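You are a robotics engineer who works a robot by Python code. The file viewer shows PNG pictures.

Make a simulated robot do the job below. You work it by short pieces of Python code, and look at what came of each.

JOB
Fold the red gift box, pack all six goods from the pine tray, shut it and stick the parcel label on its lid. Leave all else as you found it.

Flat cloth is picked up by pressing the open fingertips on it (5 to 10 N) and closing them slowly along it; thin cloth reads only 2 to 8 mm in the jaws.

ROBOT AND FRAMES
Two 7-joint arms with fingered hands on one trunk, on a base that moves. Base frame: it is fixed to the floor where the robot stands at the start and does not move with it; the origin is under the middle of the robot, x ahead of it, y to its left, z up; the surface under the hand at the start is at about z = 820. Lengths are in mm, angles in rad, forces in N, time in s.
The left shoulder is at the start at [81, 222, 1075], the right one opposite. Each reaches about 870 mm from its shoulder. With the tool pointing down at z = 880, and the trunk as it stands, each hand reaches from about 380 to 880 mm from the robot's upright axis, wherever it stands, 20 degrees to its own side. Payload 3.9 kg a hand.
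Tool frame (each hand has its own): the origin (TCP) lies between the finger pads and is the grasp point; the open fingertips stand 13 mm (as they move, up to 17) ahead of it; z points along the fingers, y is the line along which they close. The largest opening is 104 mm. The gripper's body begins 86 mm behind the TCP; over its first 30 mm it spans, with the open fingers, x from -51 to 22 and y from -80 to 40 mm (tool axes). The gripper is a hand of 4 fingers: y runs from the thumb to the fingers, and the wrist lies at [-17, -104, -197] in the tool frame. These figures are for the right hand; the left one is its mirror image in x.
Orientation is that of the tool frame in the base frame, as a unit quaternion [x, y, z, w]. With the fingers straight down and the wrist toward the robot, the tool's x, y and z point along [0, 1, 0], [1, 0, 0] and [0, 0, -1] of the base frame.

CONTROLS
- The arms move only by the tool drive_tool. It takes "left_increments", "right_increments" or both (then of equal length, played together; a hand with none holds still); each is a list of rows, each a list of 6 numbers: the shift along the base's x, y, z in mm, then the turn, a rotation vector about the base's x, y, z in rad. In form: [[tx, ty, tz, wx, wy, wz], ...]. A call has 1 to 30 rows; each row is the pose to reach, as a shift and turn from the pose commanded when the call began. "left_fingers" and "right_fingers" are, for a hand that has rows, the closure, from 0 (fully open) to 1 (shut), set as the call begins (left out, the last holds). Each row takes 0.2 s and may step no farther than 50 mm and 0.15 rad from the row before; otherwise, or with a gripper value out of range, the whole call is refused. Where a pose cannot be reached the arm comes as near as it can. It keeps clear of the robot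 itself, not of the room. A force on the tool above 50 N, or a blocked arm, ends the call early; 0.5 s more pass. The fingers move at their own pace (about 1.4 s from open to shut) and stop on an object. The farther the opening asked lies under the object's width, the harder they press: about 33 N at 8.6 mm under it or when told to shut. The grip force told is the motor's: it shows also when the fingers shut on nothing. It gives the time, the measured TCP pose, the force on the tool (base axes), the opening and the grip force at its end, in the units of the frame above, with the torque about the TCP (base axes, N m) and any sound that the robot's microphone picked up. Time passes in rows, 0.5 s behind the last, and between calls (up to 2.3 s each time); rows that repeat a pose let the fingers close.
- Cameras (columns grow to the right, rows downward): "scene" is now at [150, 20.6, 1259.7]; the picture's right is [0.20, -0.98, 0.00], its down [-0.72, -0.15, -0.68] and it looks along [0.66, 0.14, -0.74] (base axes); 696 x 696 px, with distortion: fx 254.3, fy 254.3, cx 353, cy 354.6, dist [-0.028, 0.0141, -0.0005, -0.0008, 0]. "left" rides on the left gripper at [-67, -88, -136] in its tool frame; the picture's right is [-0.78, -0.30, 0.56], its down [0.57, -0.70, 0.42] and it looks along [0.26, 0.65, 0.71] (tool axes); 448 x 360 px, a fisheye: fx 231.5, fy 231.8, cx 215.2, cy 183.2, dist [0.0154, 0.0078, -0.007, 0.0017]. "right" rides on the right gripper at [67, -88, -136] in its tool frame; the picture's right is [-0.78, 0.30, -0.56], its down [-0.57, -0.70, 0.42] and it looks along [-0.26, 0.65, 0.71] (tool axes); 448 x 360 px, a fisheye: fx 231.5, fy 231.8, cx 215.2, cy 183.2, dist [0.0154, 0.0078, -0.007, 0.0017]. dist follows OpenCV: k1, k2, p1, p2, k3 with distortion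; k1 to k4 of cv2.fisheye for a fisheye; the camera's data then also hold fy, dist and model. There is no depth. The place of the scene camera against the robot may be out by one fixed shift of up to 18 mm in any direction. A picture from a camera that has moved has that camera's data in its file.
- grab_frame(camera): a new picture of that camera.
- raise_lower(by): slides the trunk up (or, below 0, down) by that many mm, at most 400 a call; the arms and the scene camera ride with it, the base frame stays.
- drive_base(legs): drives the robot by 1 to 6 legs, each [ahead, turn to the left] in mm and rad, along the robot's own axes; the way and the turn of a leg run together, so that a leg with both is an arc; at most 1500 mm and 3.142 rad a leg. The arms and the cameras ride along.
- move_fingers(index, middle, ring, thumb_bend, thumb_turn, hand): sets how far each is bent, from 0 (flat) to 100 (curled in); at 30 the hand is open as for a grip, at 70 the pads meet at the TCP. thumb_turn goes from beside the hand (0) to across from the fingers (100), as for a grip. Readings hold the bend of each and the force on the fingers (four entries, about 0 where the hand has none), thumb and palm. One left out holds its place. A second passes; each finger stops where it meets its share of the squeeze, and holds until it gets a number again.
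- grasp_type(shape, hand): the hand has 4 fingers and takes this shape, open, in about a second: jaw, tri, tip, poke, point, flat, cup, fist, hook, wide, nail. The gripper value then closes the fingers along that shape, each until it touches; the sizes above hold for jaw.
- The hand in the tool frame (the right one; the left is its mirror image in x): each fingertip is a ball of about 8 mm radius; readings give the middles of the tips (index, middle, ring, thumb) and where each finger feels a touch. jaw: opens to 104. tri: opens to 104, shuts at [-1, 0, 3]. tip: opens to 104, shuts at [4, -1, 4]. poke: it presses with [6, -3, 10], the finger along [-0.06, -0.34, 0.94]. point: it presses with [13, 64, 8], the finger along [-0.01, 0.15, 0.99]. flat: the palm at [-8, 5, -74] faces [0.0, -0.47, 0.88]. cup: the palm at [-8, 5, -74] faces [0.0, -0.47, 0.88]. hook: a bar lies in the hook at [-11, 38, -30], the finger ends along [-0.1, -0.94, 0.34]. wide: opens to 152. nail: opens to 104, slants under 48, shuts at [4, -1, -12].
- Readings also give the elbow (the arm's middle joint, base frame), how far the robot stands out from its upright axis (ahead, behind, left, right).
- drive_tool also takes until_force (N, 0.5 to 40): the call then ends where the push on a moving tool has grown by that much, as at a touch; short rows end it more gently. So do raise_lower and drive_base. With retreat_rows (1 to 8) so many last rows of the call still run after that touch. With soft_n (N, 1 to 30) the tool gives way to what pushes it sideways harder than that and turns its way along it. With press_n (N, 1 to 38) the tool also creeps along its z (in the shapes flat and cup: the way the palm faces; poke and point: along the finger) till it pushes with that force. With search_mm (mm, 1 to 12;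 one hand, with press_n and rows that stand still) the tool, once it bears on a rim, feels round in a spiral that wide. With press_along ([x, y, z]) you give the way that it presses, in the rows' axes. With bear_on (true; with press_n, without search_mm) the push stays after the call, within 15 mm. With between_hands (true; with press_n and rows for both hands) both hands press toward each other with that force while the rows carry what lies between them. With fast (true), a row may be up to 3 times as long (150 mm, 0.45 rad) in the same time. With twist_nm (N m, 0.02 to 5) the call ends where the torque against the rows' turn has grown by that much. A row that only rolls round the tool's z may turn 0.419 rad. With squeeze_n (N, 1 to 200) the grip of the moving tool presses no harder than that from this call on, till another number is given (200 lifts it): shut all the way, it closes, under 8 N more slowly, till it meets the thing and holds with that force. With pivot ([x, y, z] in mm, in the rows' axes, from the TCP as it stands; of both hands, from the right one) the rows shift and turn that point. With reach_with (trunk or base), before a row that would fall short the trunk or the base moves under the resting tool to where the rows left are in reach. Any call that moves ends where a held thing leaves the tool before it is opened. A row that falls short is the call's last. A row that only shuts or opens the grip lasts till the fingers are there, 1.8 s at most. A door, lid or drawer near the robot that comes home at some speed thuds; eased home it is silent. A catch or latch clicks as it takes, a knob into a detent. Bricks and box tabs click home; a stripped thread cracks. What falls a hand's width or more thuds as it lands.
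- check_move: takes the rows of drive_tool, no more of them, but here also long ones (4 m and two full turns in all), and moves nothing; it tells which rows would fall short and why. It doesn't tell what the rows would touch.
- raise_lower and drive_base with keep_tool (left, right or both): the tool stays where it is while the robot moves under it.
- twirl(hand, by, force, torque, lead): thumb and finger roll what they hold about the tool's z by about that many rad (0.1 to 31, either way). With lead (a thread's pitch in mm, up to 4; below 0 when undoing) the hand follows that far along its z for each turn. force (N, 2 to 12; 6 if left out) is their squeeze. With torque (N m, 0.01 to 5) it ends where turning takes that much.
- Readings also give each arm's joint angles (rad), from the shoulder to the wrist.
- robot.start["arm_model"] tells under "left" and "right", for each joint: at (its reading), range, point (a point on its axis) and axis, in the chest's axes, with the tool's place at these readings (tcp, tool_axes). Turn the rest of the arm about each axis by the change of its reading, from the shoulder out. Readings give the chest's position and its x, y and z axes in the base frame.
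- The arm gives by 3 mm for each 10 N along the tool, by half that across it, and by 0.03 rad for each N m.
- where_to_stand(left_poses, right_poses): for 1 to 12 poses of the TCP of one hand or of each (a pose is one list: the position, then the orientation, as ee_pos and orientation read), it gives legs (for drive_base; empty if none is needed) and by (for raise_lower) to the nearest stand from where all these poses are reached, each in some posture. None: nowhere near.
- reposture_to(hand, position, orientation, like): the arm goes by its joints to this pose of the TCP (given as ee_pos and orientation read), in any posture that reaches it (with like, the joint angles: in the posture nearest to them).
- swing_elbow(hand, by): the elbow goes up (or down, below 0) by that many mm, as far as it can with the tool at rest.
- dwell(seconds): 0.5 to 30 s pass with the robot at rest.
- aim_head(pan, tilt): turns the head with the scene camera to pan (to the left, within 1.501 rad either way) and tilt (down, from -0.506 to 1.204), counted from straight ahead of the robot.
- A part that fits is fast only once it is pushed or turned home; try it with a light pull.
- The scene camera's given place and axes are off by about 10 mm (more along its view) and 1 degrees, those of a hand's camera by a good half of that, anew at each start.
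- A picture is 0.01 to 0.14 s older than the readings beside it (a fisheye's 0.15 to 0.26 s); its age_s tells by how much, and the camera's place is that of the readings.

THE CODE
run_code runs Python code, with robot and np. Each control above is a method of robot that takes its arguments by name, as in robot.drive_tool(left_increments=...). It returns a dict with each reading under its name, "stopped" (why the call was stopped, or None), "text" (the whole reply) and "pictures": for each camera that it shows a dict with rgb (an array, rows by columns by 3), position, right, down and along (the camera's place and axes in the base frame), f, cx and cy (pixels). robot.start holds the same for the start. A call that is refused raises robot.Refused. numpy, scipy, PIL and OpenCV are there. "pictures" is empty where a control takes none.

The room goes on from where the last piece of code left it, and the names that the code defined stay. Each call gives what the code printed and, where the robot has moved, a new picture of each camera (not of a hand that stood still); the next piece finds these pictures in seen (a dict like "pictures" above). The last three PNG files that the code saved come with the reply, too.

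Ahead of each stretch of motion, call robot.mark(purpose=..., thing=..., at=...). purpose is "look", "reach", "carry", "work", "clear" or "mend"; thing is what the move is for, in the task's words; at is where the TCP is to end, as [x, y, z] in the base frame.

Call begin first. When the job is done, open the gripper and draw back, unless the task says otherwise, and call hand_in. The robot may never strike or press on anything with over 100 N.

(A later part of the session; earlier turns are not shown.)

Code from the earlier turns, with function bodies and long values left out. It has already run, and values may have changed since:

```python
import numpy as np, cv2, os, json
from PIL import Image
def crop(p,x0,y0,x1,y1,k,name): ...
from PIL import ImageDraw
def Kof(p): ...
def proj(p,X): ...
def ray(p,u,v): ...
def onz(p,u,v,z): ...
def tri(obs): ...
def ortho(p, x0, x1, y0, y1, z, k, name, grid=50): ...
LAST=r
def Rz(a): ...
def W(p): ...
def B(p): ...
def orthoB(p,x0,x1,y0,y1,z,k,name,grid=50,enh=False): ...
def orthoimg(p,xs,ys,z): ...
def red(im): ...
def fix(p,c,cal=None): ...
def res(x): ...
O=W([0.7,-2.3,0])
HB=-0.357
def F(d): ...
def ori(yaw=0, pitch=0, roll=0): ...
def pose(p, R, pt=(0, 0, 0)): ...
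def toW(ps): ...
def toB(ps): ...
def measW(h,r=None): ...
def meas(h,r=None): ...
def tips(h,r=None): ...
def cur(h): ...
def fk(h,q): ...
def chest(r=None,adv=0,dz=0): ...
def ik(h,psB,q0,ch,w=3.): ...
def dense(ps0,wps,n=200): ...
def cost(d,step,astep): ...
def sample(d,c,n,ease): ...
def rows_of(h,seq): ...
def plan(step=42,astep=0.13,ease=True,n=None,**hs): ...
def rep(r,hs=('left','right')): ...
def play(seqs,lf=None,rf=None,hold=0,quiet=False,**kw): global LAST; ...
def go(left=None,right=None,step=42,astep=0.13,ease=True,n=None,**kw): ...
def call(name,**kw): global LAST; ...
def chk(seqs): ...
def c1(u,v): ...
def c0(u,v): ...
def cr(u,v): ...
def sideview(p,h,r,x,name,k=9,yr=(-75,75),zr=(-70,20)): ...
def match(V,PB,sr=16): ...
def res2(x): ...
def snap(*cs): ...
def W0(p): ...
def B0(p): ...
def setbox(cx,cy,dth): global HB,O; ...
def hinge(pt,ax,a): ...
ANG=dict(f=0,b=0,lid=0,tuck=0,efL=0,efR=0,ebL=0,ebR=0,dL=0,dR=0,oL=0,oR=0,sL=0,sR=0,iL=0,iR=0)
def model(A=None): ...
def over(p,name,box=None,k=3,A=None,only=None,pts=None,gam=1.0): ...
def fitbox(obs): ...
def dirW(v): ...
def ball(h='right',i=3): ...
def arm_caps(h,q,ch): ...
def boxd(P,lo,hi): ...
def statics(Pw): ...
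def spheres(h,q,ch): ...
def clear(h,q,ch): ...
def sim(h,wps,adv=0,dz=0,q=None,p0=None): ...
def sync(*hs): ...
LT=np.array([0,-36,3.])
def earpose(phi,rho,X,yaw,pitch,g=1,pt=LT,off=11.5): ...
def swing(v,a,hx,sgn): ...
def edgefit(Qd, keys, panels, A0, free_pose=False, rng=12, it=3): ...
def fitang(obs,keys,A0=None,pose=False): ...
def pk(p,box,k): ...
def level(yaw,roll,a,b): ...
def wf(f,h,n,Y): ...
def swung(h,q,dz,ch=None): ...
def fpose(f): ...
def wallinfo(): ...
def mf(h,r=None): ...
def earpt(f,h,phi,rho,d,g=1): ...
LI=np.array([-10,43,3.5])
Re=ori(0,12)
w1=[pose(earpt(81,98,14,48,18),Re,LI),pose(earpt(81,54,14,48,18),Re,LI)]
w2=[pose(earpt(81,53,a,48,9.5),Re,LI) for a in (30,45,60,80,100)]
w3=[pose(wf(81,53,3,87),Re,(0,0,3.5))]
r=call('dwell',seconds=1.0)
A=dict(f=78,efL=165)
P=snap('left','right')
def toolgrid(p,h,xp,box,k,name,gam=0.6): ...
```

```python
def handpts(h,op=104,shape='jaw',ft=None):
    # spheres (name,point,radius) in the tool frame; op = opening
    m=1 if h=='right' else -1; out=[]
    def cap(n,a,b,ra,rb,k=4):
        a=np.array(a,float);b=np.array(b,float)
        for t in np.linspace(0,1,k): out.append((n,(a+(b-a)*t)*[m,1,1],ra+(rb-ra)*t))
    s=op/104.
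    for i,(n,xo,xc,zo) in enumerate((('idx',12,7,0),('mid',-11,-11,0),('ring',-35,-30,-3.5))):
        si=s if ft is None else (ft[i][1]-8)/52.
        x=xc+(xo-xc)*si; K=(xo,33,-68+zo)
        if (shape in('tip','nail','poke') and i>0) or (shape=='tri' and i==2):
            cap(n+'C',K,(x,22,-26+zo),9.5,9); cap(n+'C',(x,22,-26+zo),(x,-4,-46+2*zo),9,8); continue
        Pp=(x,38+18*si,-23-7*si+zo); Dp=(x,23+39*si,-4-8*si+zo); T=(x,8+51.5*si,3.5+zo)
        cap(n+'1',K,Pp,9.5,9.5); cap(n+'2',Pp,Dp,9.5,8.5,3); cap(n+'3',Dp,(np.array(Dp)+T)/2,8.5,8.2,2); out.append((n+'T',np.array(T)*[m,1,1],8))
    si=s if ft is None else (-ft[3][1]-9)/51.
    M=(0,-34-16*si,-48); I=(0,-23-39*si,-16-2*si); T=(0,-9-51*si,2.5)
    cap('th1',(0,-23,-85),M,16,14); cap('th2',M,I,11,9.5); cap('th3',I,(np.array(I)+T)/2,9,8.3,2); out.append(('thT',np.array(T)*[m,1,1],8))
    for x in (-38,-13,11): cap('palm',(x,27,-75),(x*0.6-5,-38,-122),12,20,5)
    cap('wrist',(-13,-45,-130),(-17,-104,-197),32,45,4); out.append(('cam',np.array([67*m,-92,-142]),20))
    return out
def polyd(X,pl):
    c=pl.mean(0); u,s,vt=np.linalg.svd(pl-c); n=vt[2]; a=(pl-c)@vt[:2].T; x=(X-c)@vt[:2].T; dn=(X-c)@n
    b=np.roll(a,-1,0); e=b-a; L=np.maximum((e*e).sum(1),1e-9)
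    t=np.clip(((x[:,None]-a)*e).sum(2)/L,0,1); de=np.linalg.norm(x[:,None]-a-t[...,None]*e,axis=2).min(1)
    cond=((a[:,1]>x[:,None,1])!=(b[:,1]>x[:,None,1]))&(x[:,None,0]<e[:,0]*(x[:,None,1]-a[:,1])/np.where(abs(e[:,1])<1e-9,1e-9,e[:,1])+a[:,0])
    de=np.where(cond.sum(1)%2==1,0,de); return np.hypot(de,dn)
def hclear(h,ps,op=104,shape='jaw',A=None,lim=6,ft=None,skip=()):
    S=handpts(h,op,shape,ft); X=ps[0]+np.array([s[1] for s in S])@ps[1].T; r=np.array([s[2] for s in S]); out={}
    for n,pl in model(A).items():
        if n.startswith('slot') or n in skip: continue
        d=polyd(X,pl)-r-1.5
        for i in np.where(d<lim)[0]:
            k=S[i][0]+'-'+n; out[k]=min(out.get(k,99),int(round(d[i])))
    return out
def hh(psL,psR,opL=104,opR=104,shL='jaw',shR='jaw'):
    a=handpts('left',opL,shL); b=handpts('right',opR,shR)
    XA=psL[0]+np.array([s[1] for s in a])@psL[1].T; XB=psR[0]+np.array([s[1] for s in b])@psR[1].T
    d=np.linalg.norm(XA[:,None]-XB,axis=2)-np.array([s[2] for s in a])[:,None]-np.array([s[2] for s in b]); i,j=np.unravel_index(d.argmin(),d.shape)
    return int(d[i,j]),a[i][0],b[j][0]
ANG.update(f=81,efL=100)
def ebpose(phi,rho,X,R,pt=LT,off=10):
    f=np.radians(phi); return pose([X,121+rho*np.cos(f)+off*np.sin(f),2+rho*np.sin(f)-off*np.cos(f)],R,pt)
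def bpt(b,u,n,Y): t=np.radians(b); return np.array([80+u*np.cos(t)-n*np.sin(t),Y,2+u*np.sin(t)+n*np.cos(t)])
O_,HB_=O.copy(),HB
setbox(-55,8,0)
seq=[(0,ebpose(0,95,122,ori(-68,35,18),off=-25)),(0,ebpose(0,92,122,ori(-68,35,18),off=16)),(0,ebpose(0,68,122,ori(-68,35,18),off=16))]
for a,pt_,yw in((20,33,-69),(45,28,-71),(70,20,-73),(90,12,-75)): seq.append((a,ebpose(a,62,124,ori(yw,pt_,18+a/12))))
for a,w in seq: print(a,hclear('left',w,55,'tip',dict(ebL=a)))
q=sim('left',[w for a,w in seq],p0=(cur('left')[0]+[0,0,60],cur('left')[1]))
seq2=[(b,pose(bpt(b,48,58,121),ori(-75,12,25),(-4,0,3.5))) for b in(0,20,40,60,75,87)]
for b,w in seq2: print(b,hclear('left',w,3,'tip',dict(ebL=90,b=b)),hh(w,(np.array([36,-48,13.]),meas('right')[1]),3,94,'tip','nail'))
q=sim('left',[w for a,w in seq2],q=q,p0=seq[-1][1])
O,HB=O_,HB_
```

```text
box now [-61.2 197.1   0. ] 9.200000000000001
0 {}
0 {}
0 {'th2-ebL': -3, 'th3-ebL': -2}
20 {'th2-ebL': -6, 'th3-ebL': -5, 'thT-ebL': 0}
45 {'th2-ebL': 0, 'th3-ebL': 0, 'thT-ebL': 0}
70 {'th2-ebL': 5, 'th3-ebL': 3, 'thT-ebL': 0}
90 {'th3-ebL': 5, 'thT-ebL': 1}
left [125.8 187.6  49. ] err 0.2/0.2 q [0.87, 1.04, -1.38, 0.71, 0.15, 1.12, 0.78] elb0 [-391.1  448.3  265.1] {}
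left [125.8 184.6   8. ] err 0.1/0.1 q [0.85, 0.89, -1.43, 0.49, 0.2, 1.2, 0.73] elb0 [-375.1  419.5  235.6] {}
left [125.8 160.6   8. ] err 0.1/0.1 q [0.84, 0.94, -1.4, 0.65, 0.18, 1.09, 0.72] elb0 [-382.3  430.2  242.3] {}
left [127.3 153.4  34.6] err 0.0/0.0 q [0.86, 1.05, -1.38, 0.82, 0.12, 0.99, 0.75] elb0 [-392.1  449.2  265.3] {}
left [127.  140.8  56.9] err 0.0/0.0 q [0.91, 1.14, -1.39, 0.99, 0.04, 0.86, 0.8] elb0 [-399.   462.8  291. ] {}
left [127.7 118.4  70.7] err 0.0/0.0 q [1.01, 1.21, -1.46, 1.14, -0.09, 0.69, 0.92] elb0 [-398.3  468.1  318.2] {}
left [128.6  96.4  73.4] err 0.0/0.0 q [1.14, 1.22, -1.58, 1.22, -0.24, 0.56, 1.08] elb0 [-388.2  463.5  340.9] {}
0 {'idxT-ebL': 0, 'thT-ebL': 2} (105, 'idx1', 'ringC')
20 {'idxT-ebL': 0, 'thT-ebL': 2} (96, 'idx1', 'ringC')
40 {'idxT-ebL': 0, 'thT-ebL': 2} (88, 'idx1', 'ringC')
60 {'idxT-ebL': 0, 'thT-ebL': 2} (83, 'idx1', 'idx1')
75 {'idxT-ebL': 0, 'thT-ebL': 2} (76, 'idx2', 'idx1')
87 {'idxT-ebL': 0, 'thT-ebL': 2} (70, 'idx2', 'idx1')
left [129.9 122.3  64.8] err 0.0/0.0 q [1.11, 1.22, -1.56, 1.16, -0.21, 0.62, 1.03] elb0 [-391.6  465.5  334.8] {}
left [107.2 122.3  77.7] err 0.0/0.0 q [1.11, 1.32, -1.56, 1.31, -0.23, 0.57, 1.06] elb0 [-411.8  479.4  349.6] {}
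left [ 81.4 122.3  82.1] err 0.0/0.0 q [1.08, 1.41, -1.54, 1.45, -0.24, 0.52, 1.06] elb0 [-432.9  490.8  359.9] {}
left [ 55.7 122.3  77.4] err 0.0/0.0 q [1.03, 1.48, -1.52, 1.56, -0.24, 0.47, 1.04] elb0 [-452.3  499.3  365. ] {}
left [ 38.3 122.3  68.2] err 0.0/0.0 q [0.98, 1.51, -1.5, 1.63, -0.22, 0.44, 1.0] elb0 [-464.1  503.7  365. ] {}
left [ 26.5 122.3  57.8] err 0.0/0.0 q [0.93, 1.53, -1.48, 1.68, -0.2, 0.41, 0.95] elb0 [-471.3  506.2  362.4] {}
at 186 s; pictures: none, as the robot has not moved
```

```python
sync('right')
pL,RL=cur('left'); pR,RR=cur('right')
dv=np.array([-55,8.8,0])
robot.mark(purpose='carry',thing='red gift box: draw it nearer',at=list(map(float,W(pL+dv))))
r=play({'left':[(pL,RL)]*5,'right':[(pR+[0,0,z],RR) for z in(6,14,22,26,26)]},lf=1.0,squeeze_n=20)
sync('right'); pR,RR=cur('right'); print(pR,tips('left'))
r=go(left=[(pL+dv,RL)],right=[(pR+dv+[-5,0,0],RR)],step=10)
P=snap()
O_,HB_=O.copy(),HB
setbox(dv[0],dv[1],0)
over(P['scene'],'s.png',box=(150,230,450,450),k=4,A=dict(f=78,efL=170))
over(P['left'],'l.png',k=2,A=dict(f=78,efL=170))
over(P['right'],'r.png',k=2,A=dict(f=78,efL=170))
```

```text
left_touch [[-9.2, 9.1, 0.8], [9.9, 4.3, 4.3], None, [-0.1, -1.4, 2.2]]
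   left joints allow a turn about the tool's z of [0.873, -1.047]
   right joints allow a turn about the tool's z of [2.094, -0.349]
t=188.8 left: tcp [-85.   86.3  58. ] dev [ 1.  -0.7 -0.2] F [ 0.9 -0.6 -0.3] w 11.2 ff [2.3, 10.4, 0.0, 0.0, 13.0, 0.1] elb [-448.8  375.4  233.2]
t=188.8 right: tcp [ 35.6 -48.6  24.9] dev [  0.7  -2.2 -14.3] F [ 0.6  0.7 -0.5] w 101.2 ff [0.1, 0.0, 0.1, 0.1, 0.1, 0.0] elb [-312.7 -353.3  271.9]
[ 35.6 -48.6  24.9] [[-71.3  77.9  60. ]
 [-75.3  97.4  55.8]
 [-74.8 116.   60.2]
 [-90.9  86.8  56. ]]
   left_touch [[-10.1, 9.1, 2.1], [9.8, 3.3, 4.0], None, [0.0, -2.6, 2.7]]
   left joints allow a turn about the tool's z of [0.873, -0.873]
   right joints allow a turn about the tool's z of [1.92, -1.047]
t=190.8 left: tcp [-140.8   95.    57.2] dev [ 0.3 -0.8 -1. ] F [-0.3 -0.4 -1.1] w 7.3 ff [2.2, 8.2, 0.1, 0.0, 10.8, 0.1] elb [-488.   395.7  257.7]
t=190.8 right: tcp [-24.2 -39.4  23.8] dev [ 0.2  0.4 -1.1] F [ 0.1  0.5 -0.4] w 101.2 ff [0.0, 0.0, 0.0, 0.0, 0.0, 0.0] elb [-323.5 -398.9  266.6]
box now [-61.3 197.9   0. ] 9.200000000000001
at 191 s; pictures: scene, right, left, s.png, l.png, r.png
```

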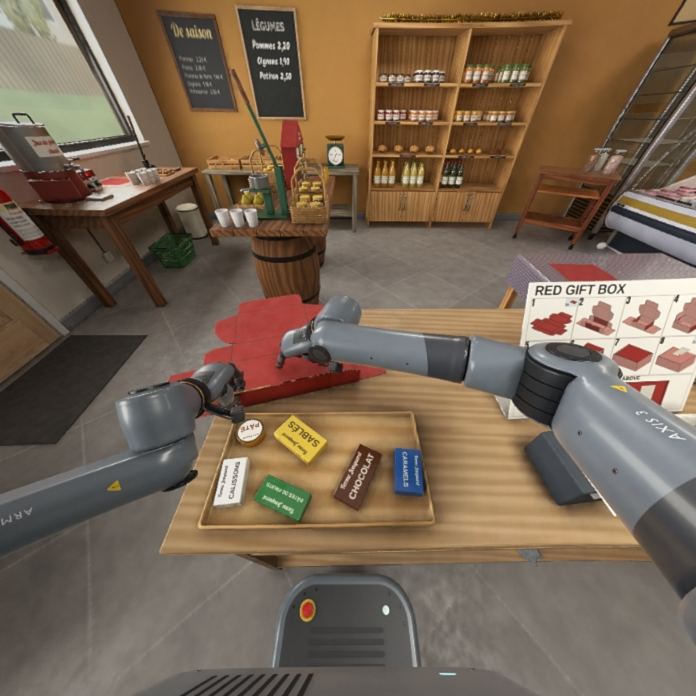

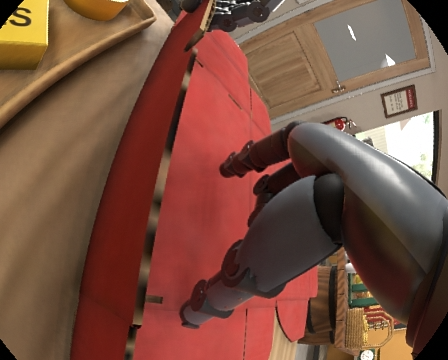

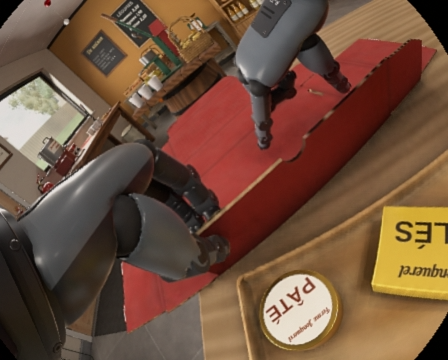

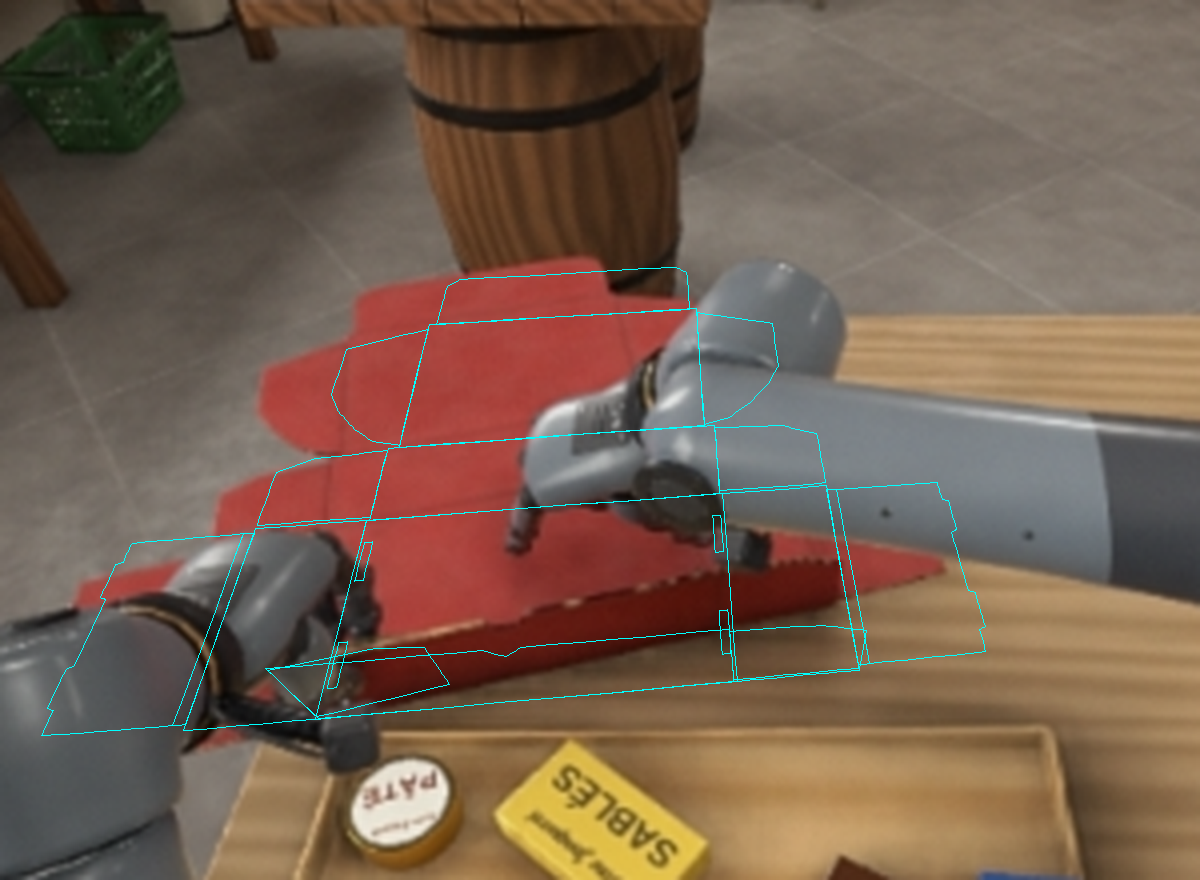

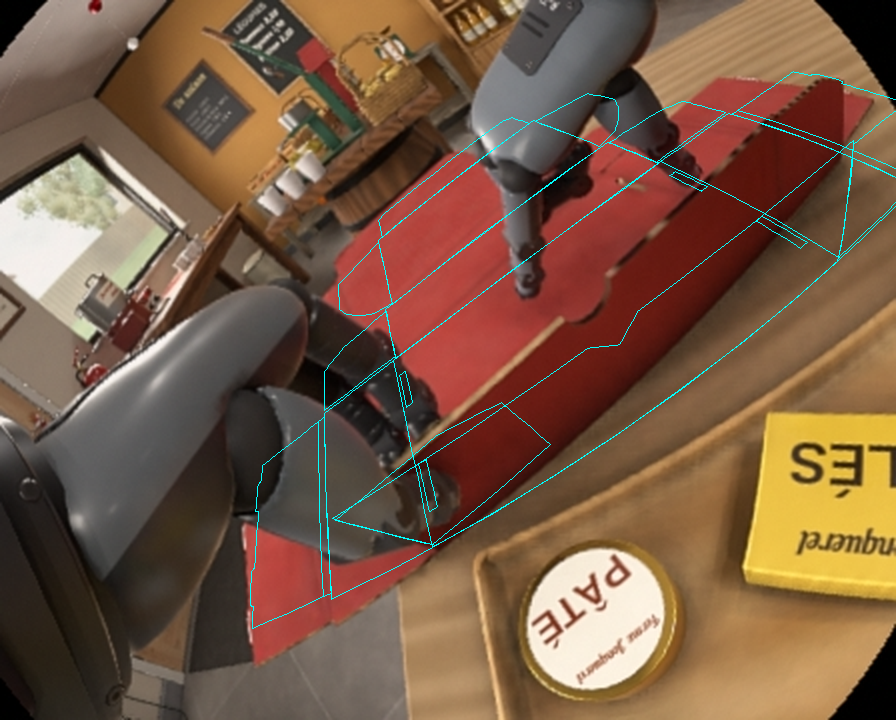

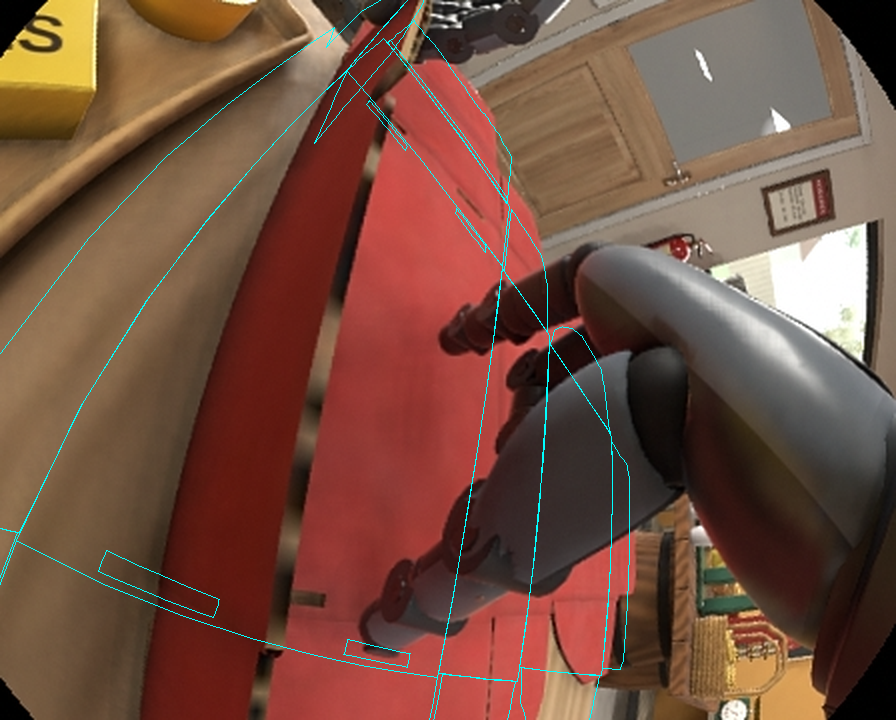

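```python
S=pk(P['scene'],(150,230,450,450),4); Lc=pk(P['left'],(0,0),2); Rc=pk(P['right'],(0,0),2)
x=fitbox([S(946,566)+([-75,-277,2],),S(219,495)+([136,197,2],),S(607,293)+([308,-110,2],),Lc(256,665)+([-75,277,2],),Rc(325,599)+([-25,-118,3],),Lc(871,97)+([-75,-277,2],)])
setbox(*x)
ANG.update(f=78,efL=170)
over(P['scene'],'s.png',box=(150,230,450,450),k=4)
over(P['left'],'l.png',k=2)
over(P['right'],'r.png',k=2)
print(tips('right'),tips('left'))
```

```text
fit [17.1 16.4  9.9] res [ 1.3  1.5 -0.7 -0.1  1.1  0.  -1.8  1.9  2.9  0.8  2.4  1.1]
box now [-47.1 216.9   0. ] 19.082448493029844
[[  10.7   -7.7   18.6]
 [  -4.4  -69.7   70.4]
 [   8.5  -77.7   84.4]
 [ -16.7 -122.2   20.9]] [[-75.9  74.6  58.5]
 [-78.8  96.   55.1]
 [-74.9 113.5  59.1]
 [-96.8  86.7  53.8]]
at 191 s; pictures: s.png, l.png, r.png
```

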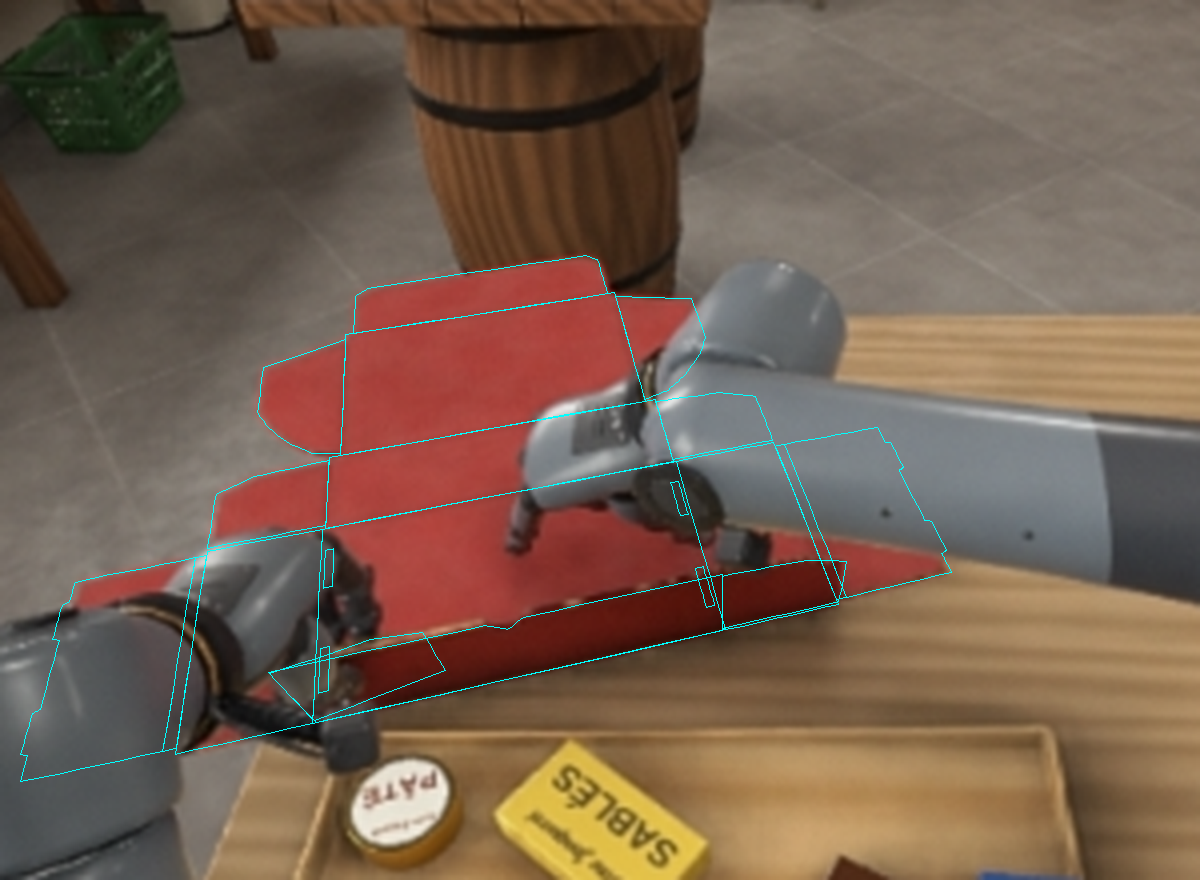

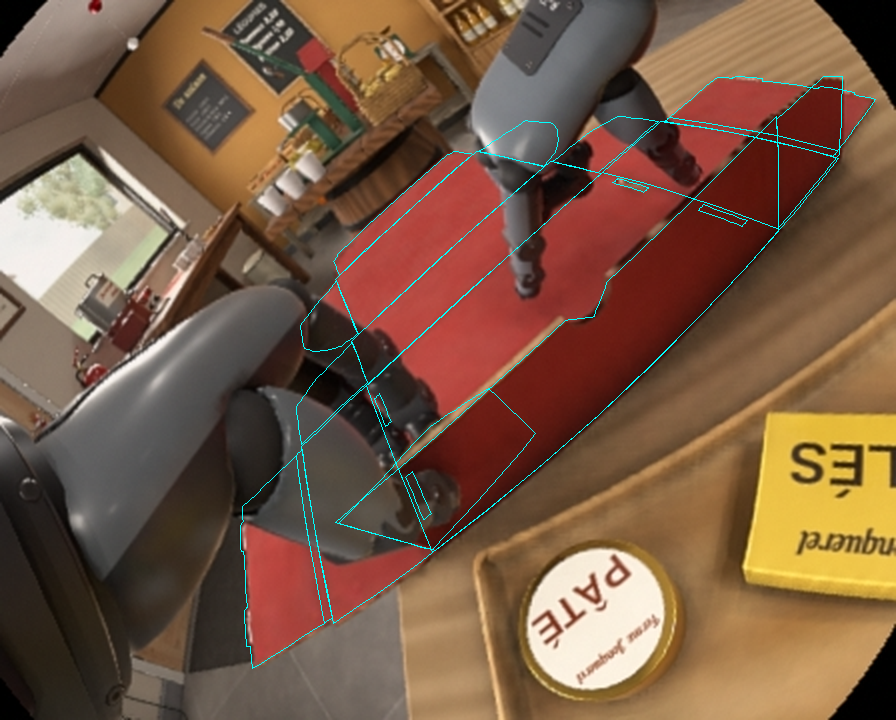

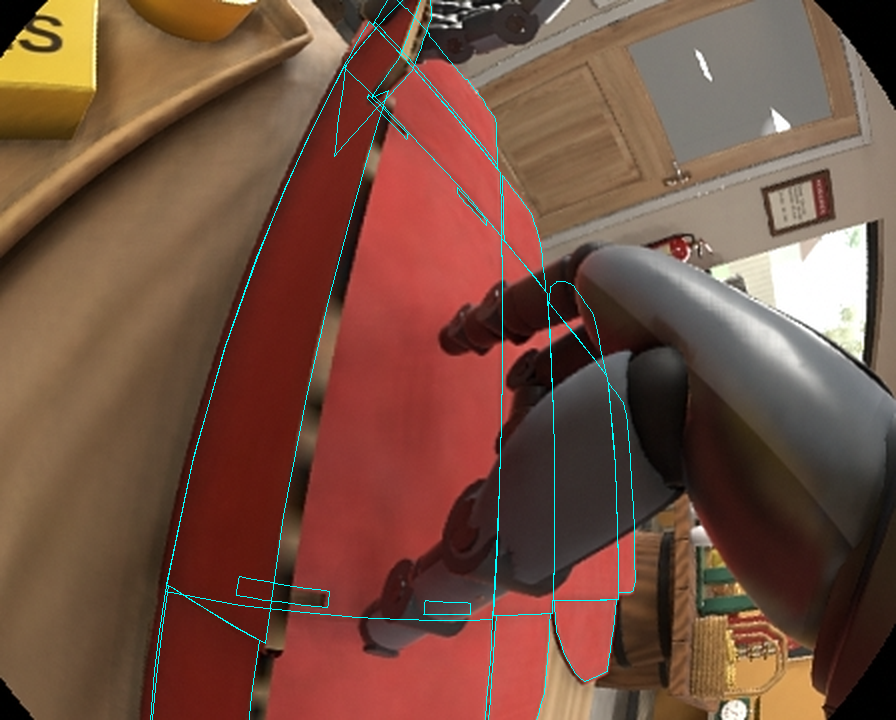

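```python
pR,RR=cur('right')
t1=(pR+[27,19,-6],RR); print(hclear('right',t1,101,'nail',dict(b=88)))
robot.mark(purpose='work',thing='red gift box: hold the base down',at=list(map(float,W(t1[0]+[0,0,-5]))))
r=go(right=[(pR+[18,13,0],RR),t1],step=14,quiet=True)
r=play({'right':[t1]*6},press_n=20,bear_on=True)
print(tips('right'))
p,R=cur('left')
tgt=(np.array([-60,125,125.]),ori(-25,20,6))
robot.mark(purpose='clear',thing='red gift box: left front ear',at=list(map(float,W(tgt[0]))))
r=play({'left':[(p,R)]*1+plan(step=20,left=[(p+[3,8,22],R),(p+[5,15,52],R),tgt])['left']},lf=0.55)
r=call('grasp_type',shape='tip',hand='left'); print(r['left_fingertips'])
P=snap()
ANG.update(f=81,efL=103)
over(P['scene'],'s.png',box=(150,230,450,450),k=4)
over(P['left'],'l.png',k=2)
over(P['right'],'r.png',k=2)
```

```text
{'idxT-base': 1, 'thT-base': 4}
   left_mean force [1.09, -0.12, -2.97]
   left_touch [[-10.5, 9.2, 1.5], [9.6, 2.8, 5.0], None, [0.7, -2.5, 2.0]]
   right_mean force [-4.4, -1.41, 12.18]
   right_still pressing with 20
   right_touch [[15.2, 60.7, 7.7], None, None, [3.0, -67.0, 6.1]]
   right joints allow a turn about the tool's z of [1.745, -0.524]
t=193.8 right: tcp [ 33.9 -47.2  12.6] dev [0. 0. 0.] F [-4.9 -2.2 17.3] w 95.9 ff [11.5, 0.1, 0.0, 0.1, 6.1, 0.0] elb [-337.5 -327.3  258.9]
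[[  42.    11.2    8.3]
 [  26.6  -51.6   59.1]
 [  39.5  -59.8   73.1]
 [  14.9 -106.3   10.2]]
   right_still pressing with 20
   right_touch [[14.3, 59.7, 7.0], None, None, [3.5, -64.3, 6.4]]
   left joints allow a turn about the tool's z of [0.524, -1.396]
t=198.2 left: tcp [-59.6 123.2 124.1] dev [ 0.4 -1.8 -0.9] F [-0.4  0.2 -0.1] w 47.7 ff [0.0, 0.0, 0.0, 0.1, 0.0, 0.0] elb [-413.6  466.7  350.8]
[[-12.1, 54.0, 3.5], [10.5, -3.7, -41.6], [29.8, -8.8, -49.5], [-0.1, -59.1, 0.4]]
at 200 s; pictures: scene, right, left, s.png, l.png, r.png
```

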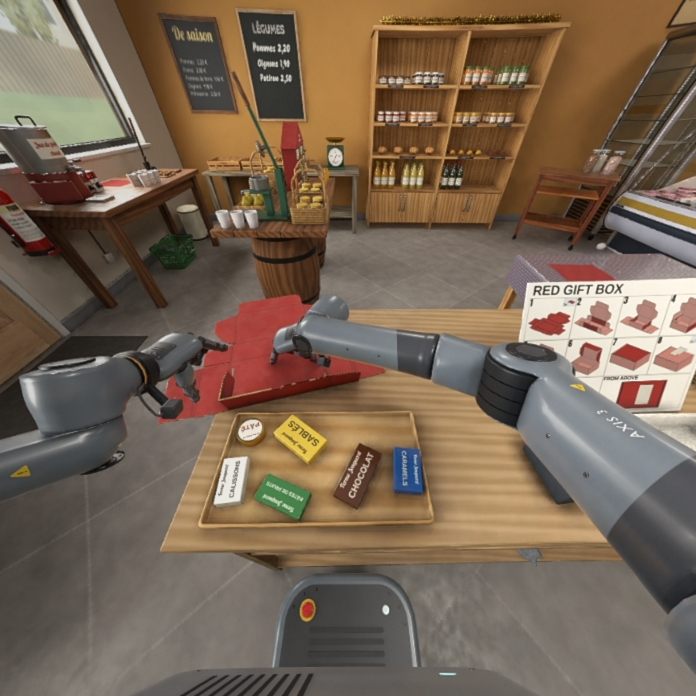

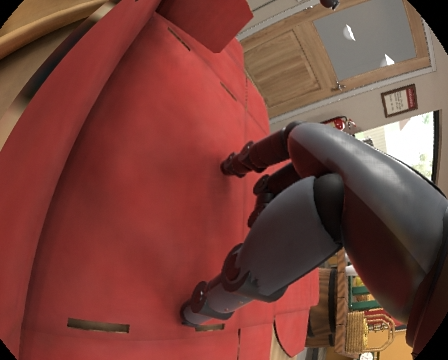

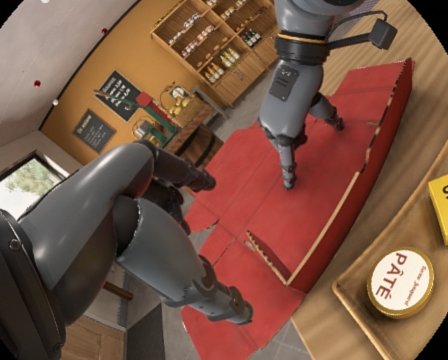

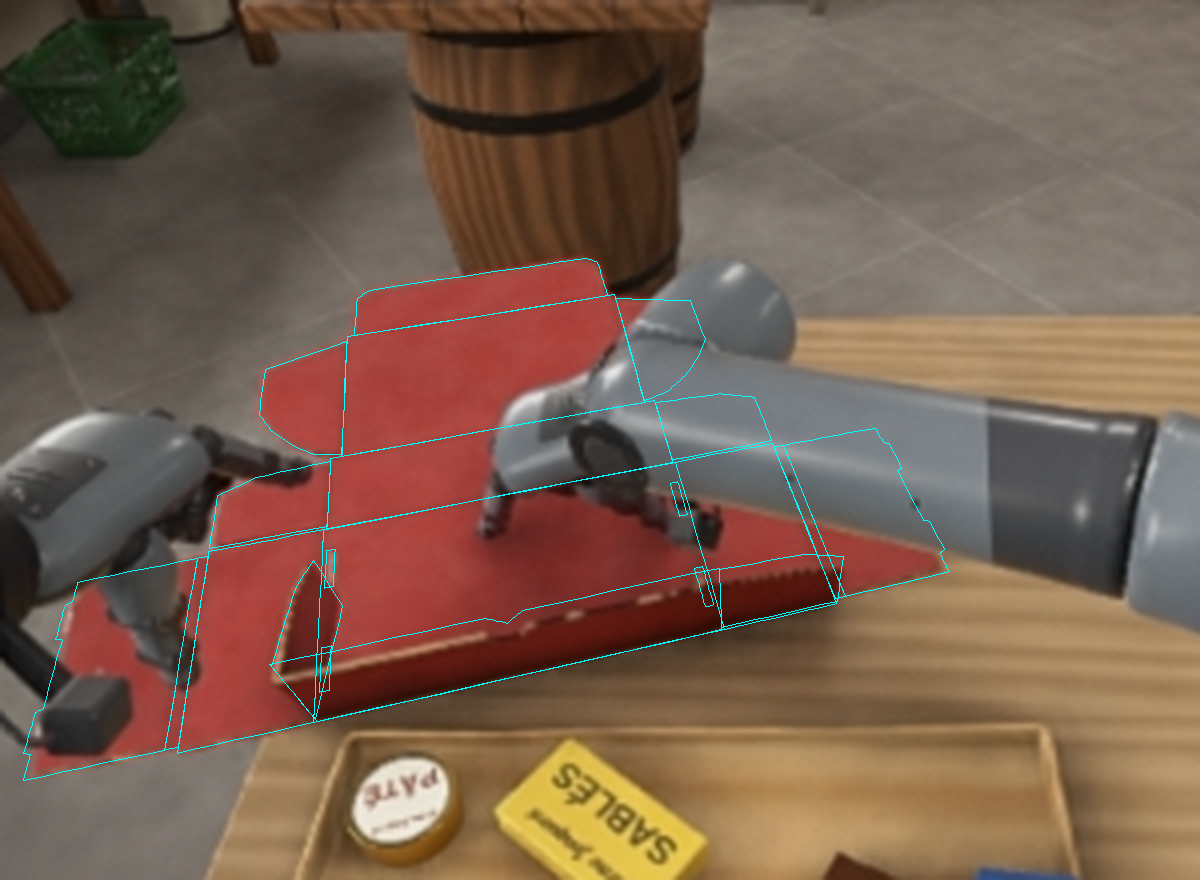

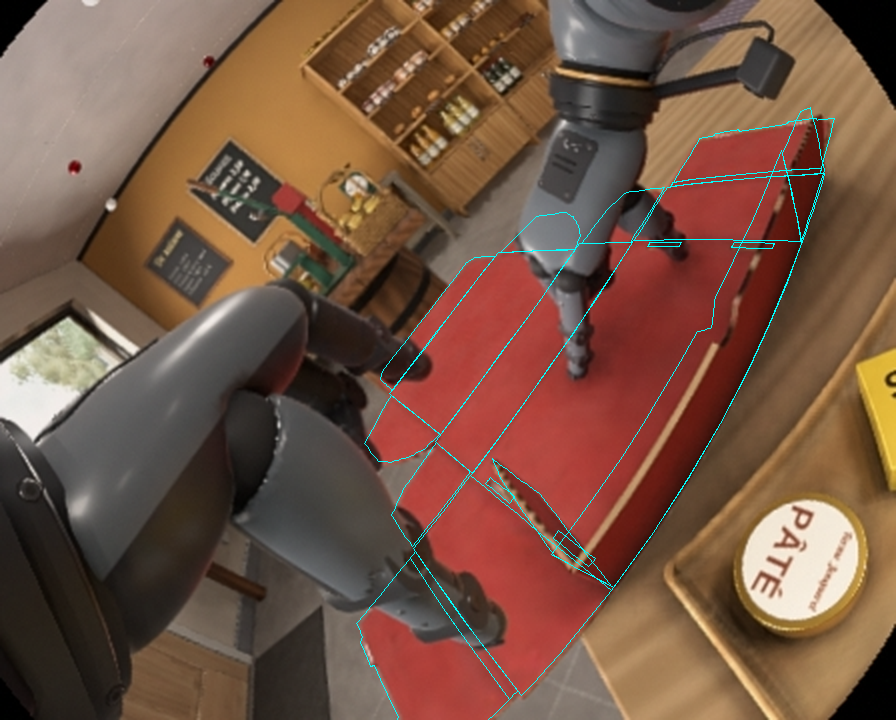

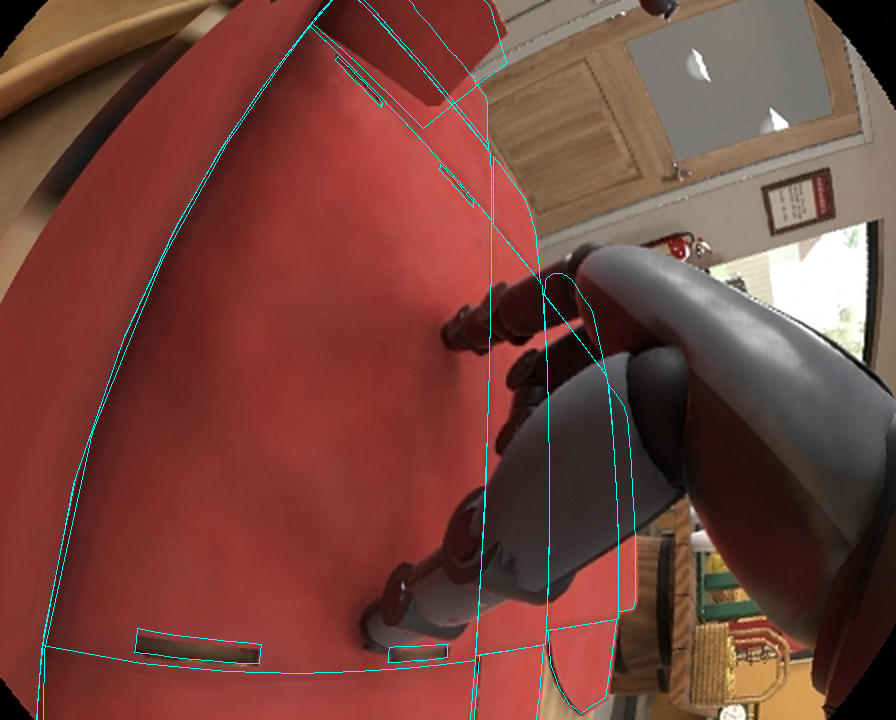

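```python
Lc=pk(P['left'],(0,0),2); Rc=pk(P['right'],(0,0),2)
x=fitang([Lc(572,568)+('f',5),Lc(716,346)+('f',4),Lc(493,461)+('efL',3),Rc(438,105)+('efL',4),Rc(507,30)+('efL',3)],['f','efL'])
ANG.update(f=float(x[0]),efL=float(x[1]))
LT=np.array([-2,-31,3.])
def ebpose(phi,rho,X,R,off=10,pt=None):
    f=np.radians(phi); return pose([X,121+rho*np.cos(f)+off*np.sin(f),2+rho*np.sin(f)-off*np.cos(f)],R,LT if pt is None else pt)
Ra=ori(-70,38,15)
seqA=[(0,ebpose(0,92,120,Ra,off=-45)),(0,ebpose(0,96,120,Ra,off=-10)),(0,ebpose(0,92,120,Ra,off=18)),(0,ebpose(0,70,120,Ra,off=18))]
seqB=[(a,ebpose(a,rh,122,ori(yw,pt_,rl),off=of)) for a,rh,pt_,yw,rl,of in((20,67,37,-70,16,13),(45,63,32,-71,18,10.5),(70,61,24,-72,20,10),(95,60,16,-73,20,10),(120,59,8,-74,20,10),(145,59,2,-75,20,10),(163,59,0,-75,20,10))]
for a,w in seqA+seqB: print(a,hclear('left',w,45,'tip',dict(ebL=a)),hh(w,meas('right'),45,95,'tip','nail'))
q=sim('left',[w for a,w in seqA+seqB])
```

```text
{'f': np.float64(71.6), 'efL': np.float64(101.8)} res [ 0.7  1.8  2.5 -3.  -1.9 -0.5  0.6  3.   2.4  1.3]
0 {} (164, 'idxT', 'idx2')
0 {} (159, 'idx2', 'idx2')
0 {} (151, 'idx2', 'idx2')
0 {'th2-ebL': 3, 'th3-ebL': 3} (132, 'idx2', 'idx2')
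20 {'th2-ebL': 3, 'th3-ebL': 1, 'thT-ebL': 3} (134, 'idx2', 'idx2')
45 {'th2-ebL': 4, 'th3-ebL': 2, 'thT-ebL': 1} (126, 'idx2', 'idx1')
70 {'th3-ebL': 5, 'thT-ebL': 1} (108, 'idx1', 'ringC')
95 {'thT-ebL': 1} (85, 'idx1', 'ringC')
120 {'thT-ebL': 2} (64, 'idx1', 'ringC')
145 {'thT-ebL': 2} (45, 'idx1', 'ringC')
163 {'thT-ebL': 2} (36, 'palm', 'ringC')
left [124.3 190.5  68.2] err 0.1/0.1 q [0.61, 1.13, -0.94, 0.86, -0.08, 1.04, 0.93] elb0 [-439.2  473.1  252.8] {}
left [124.3 194.5  33.2] err 0.0/0.0 q [0.62, 1.04, -0.97, 0.72, -0.07, 1.1, 0.86] elb0 [-427.   457.9  234.6] {}
left [124.3 190.5   5.2] err 0.0/0.0 q [0.64, 0.95, -1.0, 0.59, -0.05, 1.14, 0.82] elb0 [-414.3  441.   219.5] {}
left [124.3 168.5   5.2] err 0.0/0.0 q [0.63, 0.96, -0.98, 0.68, -0.07, 1.07, 0.82] elb0 [-417.9  443.4  219.4] {}
left [126.2 165.5  33.5] err 0.0/0.0 q [0.61, 1.05, -0.96, 0.83, -0.09, 0.99, 0.87] elb0 [-429.9  460.3  235.8] {}
left [126.3 148.3  57.8] err 0.0/0.0 q [0.63, 1.15, -0.97, 1.01, -0.17, 0.84, 0.96] elb0 [-438.4  475.3  259.2] {}
left [127.2 124.4  71. ] err 0.0/0.0 q [0.72, 1.22, -1.06, 1.15, -0.31, 0.67, 1.11] elb0 [-434.5  482.   285.9] {}
left [128.5  97.4  74.1] err 0.0/0.0 q [0.89, 1.23, -1.22, 1.19, -0.47, 0.58, 1.34] elb0 [-414.9  477.   310.7] {}
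left [129.8  70.9  65.6] err 0.1/0.1 q [1.07, 1.19, -1.42, 1.17, -0.66, 0.53, 1.59] elb0 [-387.9  462.4  331.3] {}
left [130.5  48.7  48.6] err 0.0/0.0 q [1.19, 1.11, -1.56, 1.12, -0.78, 0.51, 1.77] elb0 [-362.8  442.9  340.4] {}
left [130.8  37.8  32.3] err 0.0/0.0 q [1.22, 1.06, -1.61, 1.08, -0.81, 0.49, 1.82] elb0 [-351.4  431.6  337.4] {}
at 200 s; pictures: none, as the robot has not moved
```

```python
robot.mark(purpose='reach',thing='red gift box: left back ear',at=list(map(float,W(seqA[-1][1][0]))))
r=go(left=[(np.array([40,175,120.]),ori(-52,32,12))]+[w for a,w in seqA[:2]],step=40,lf=0.57,quiet=True)
print(r['left_fingertips'])
robot.mark(purpose='work',thing='red gift box: fold the left back ear up',at=list(map(float,W(seqB[-1][1][0]))))
r=go(left=[w for a,w in seqA[2:]+seqB[:2]],step=14)
print(tips('left'))
P=snap()
ANG.update(ebL=45)
over(P['scene'],'s.png',box=(150,230,450,450),k=4)
over(P['left'],'l.png',k=2)
over(P['right'],'r.png',k=2)
```

```text
[[-8.8, 29.7, 4.0], [11.2, -2.9, -44.5], [29.7, -7.1, -54.4], [0.0, -31.5, 2.8]]
   left_touch [None, None, None, [1.2, -23.4, -1.7]]
   right_still pressing with 20
   right_touch [[14.2, 60.2, 7.4], None, None, [4.1, -67.8, 7.2]]
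   left joints allow a turn about the tool's z of [1.047, -4.363]
t=206.5 left: tcp [127.2 146.9  56.6] dev [ 0.9 -1.4 -1.2] F [-0.   0.4 -0.6] w 44.6 ff [0.0, 0.0, 0.1, 0.0, 0.7, 0.0] elb [-278.4  368.4  257.4]
[[124.3 117.2  65.8]
 [118.3 171.6  94.4]
 [130.3 185.1 105.9]
 [125.4 172.7  38.4]]
at 207 s; pictures: scene, right, left, s.png, l.png, r.png
```

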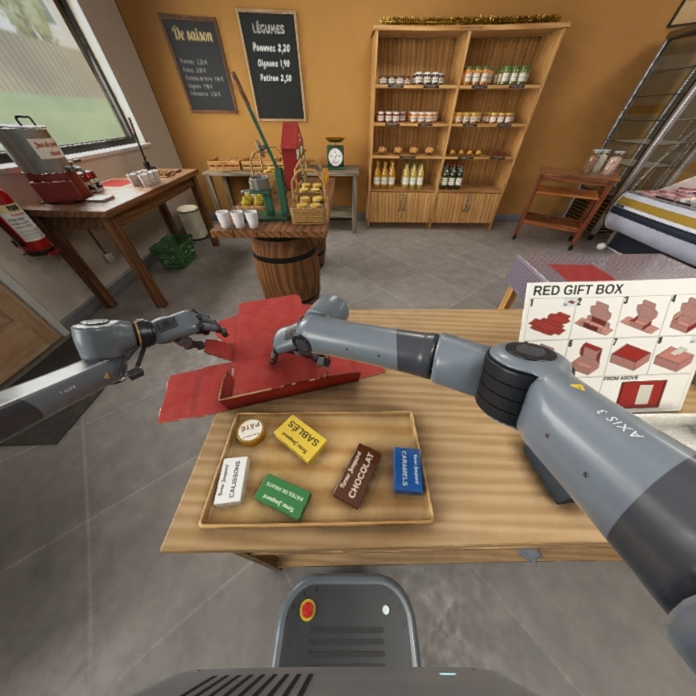

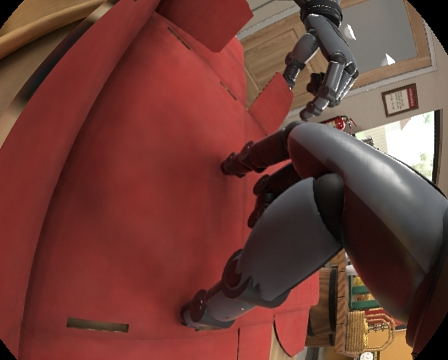

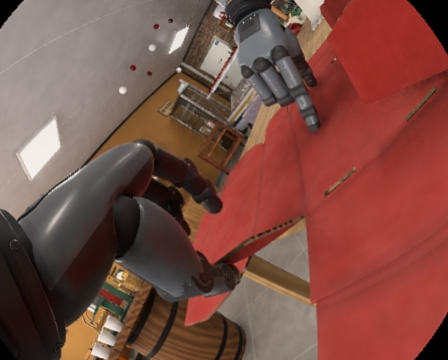

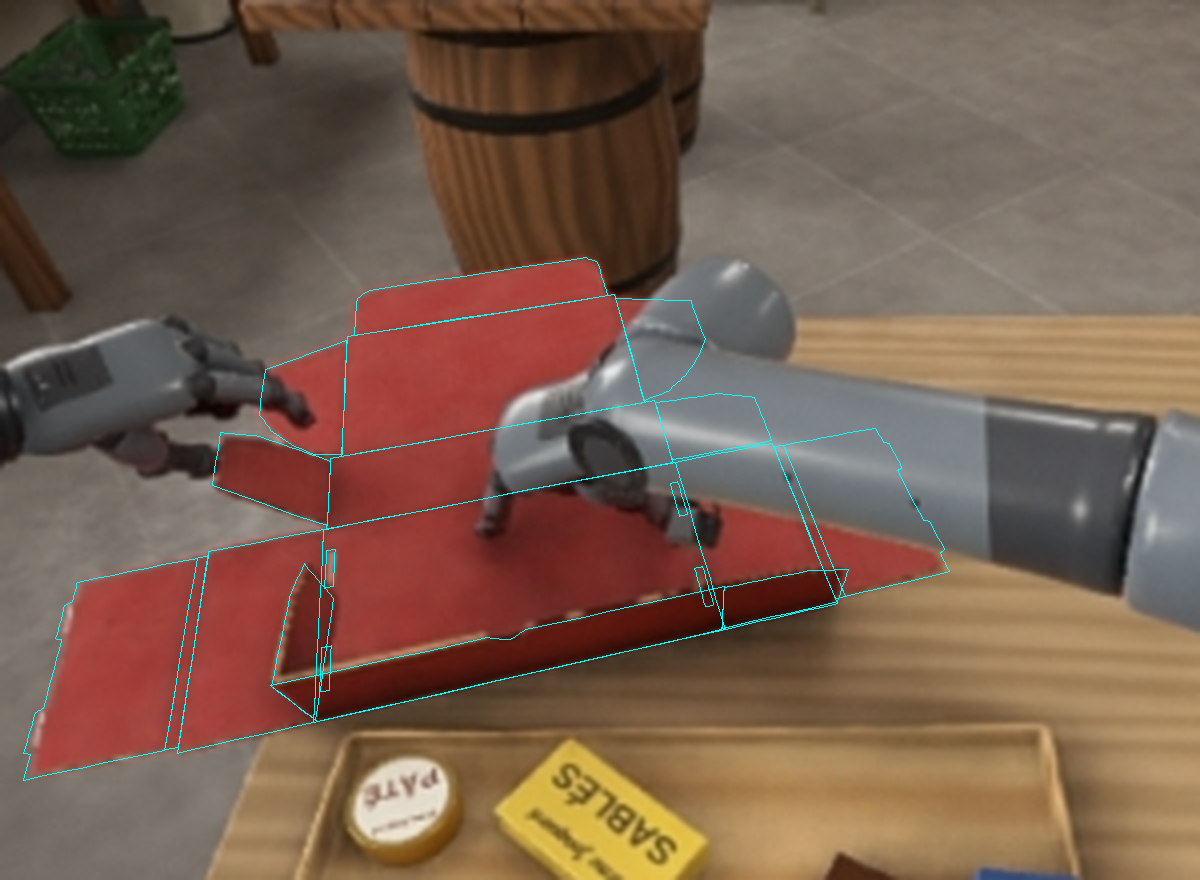

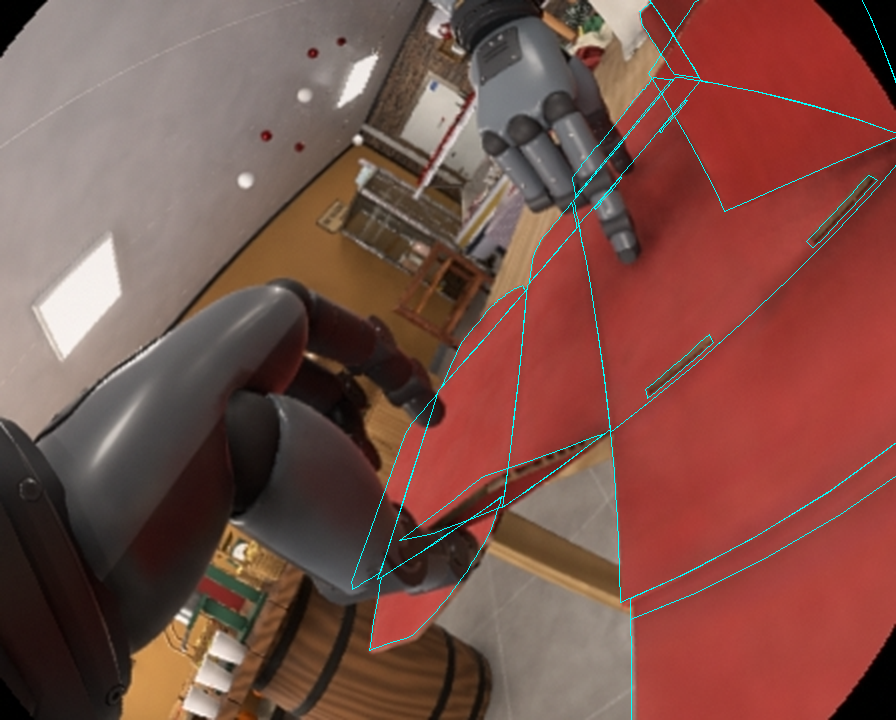

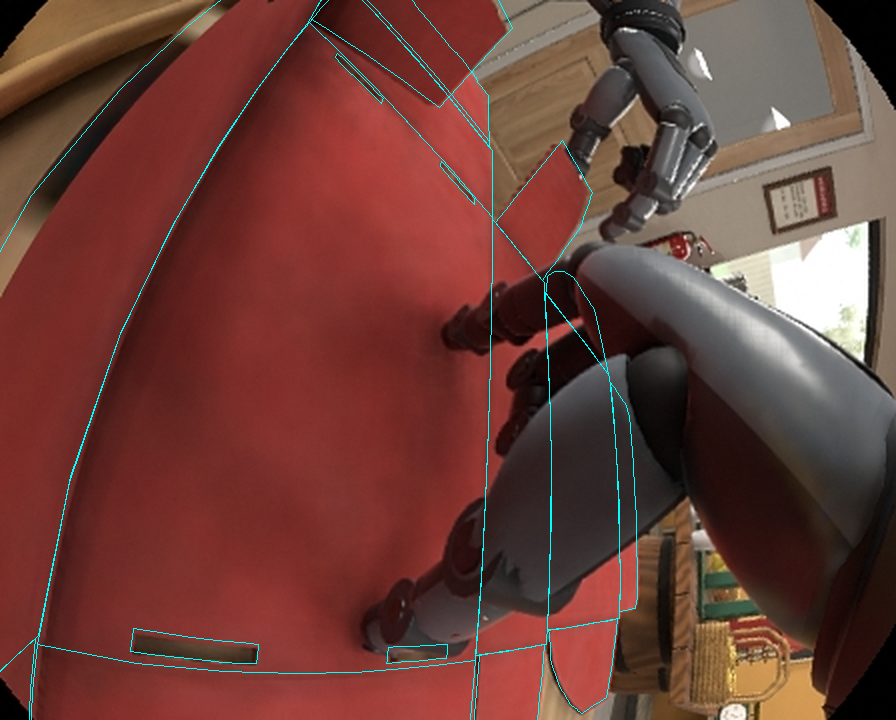

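```python
LT=np.array([0,-31.5,2.8])
seqC=[ebpose(a,rh,123,ori(yw,pt_,rl),off=of) for a,rh,pt_,yw,rl,of in((70,61,24,-72,20,10),(95,60,16,-73,20,10),(120,59,8,-74,20,10),(145,59,2,-75,20,10),(163,59,0,-75,20,10))]
Rp=ori(-78,8,25); PP=np.array([-3,0,3.5])
pin=pose(bpt(0,46,57,115),Rp,PP)
back=[ebpose(140,60,124,ori(-76,2,21),off=13),ebpose(112,60,125,ori(-77,5,23),off=16),pin]
r=go(left=seqC,step=16,quiet=True); print(tips('left'),r['left_finger forces'])
Pm=snap('right')
r=go(left=back,step=20)
P=snap()
ANG.update(ebL=97)
over(Pm['right'],'m.png',k=2,A=dict(ebL=163),only=['ebL','b','base'])
over(P['left'],'l.png',k=2,only=['ebL','b','base'])
over(P['right'],'r.png',k=2,only=['ebL','b','base'])
```

```text
[[131.9   4.9  24.7]
 [125.6  37.4  76.8]
 [138.   45.2  92.4]
 [123.4  65.3  28. ]] [0.0, 0.1, 0.0, 0.0, 0.6, 0.0]
   right_still pressing with 20
   right_touch [[14.1, 60.9, 7.8], None, None, [4.7, -68.1, 7.1]]
   left joints allow a turn about the tool's z of [4.887, -4.014]
t=214.0 left: tcp [128.5 115.   62.5] dev [ 1.4 -0.8 -0.9] F [-0.7  0.2  0.8] w 45.0 ff [0.1, 0.1, 0.0, 0.1, 0.0, 0.0] elb [-257.9  368.1  322.5]
at 215 s; pictures: scene, left, m.png, l.png, r.png
```

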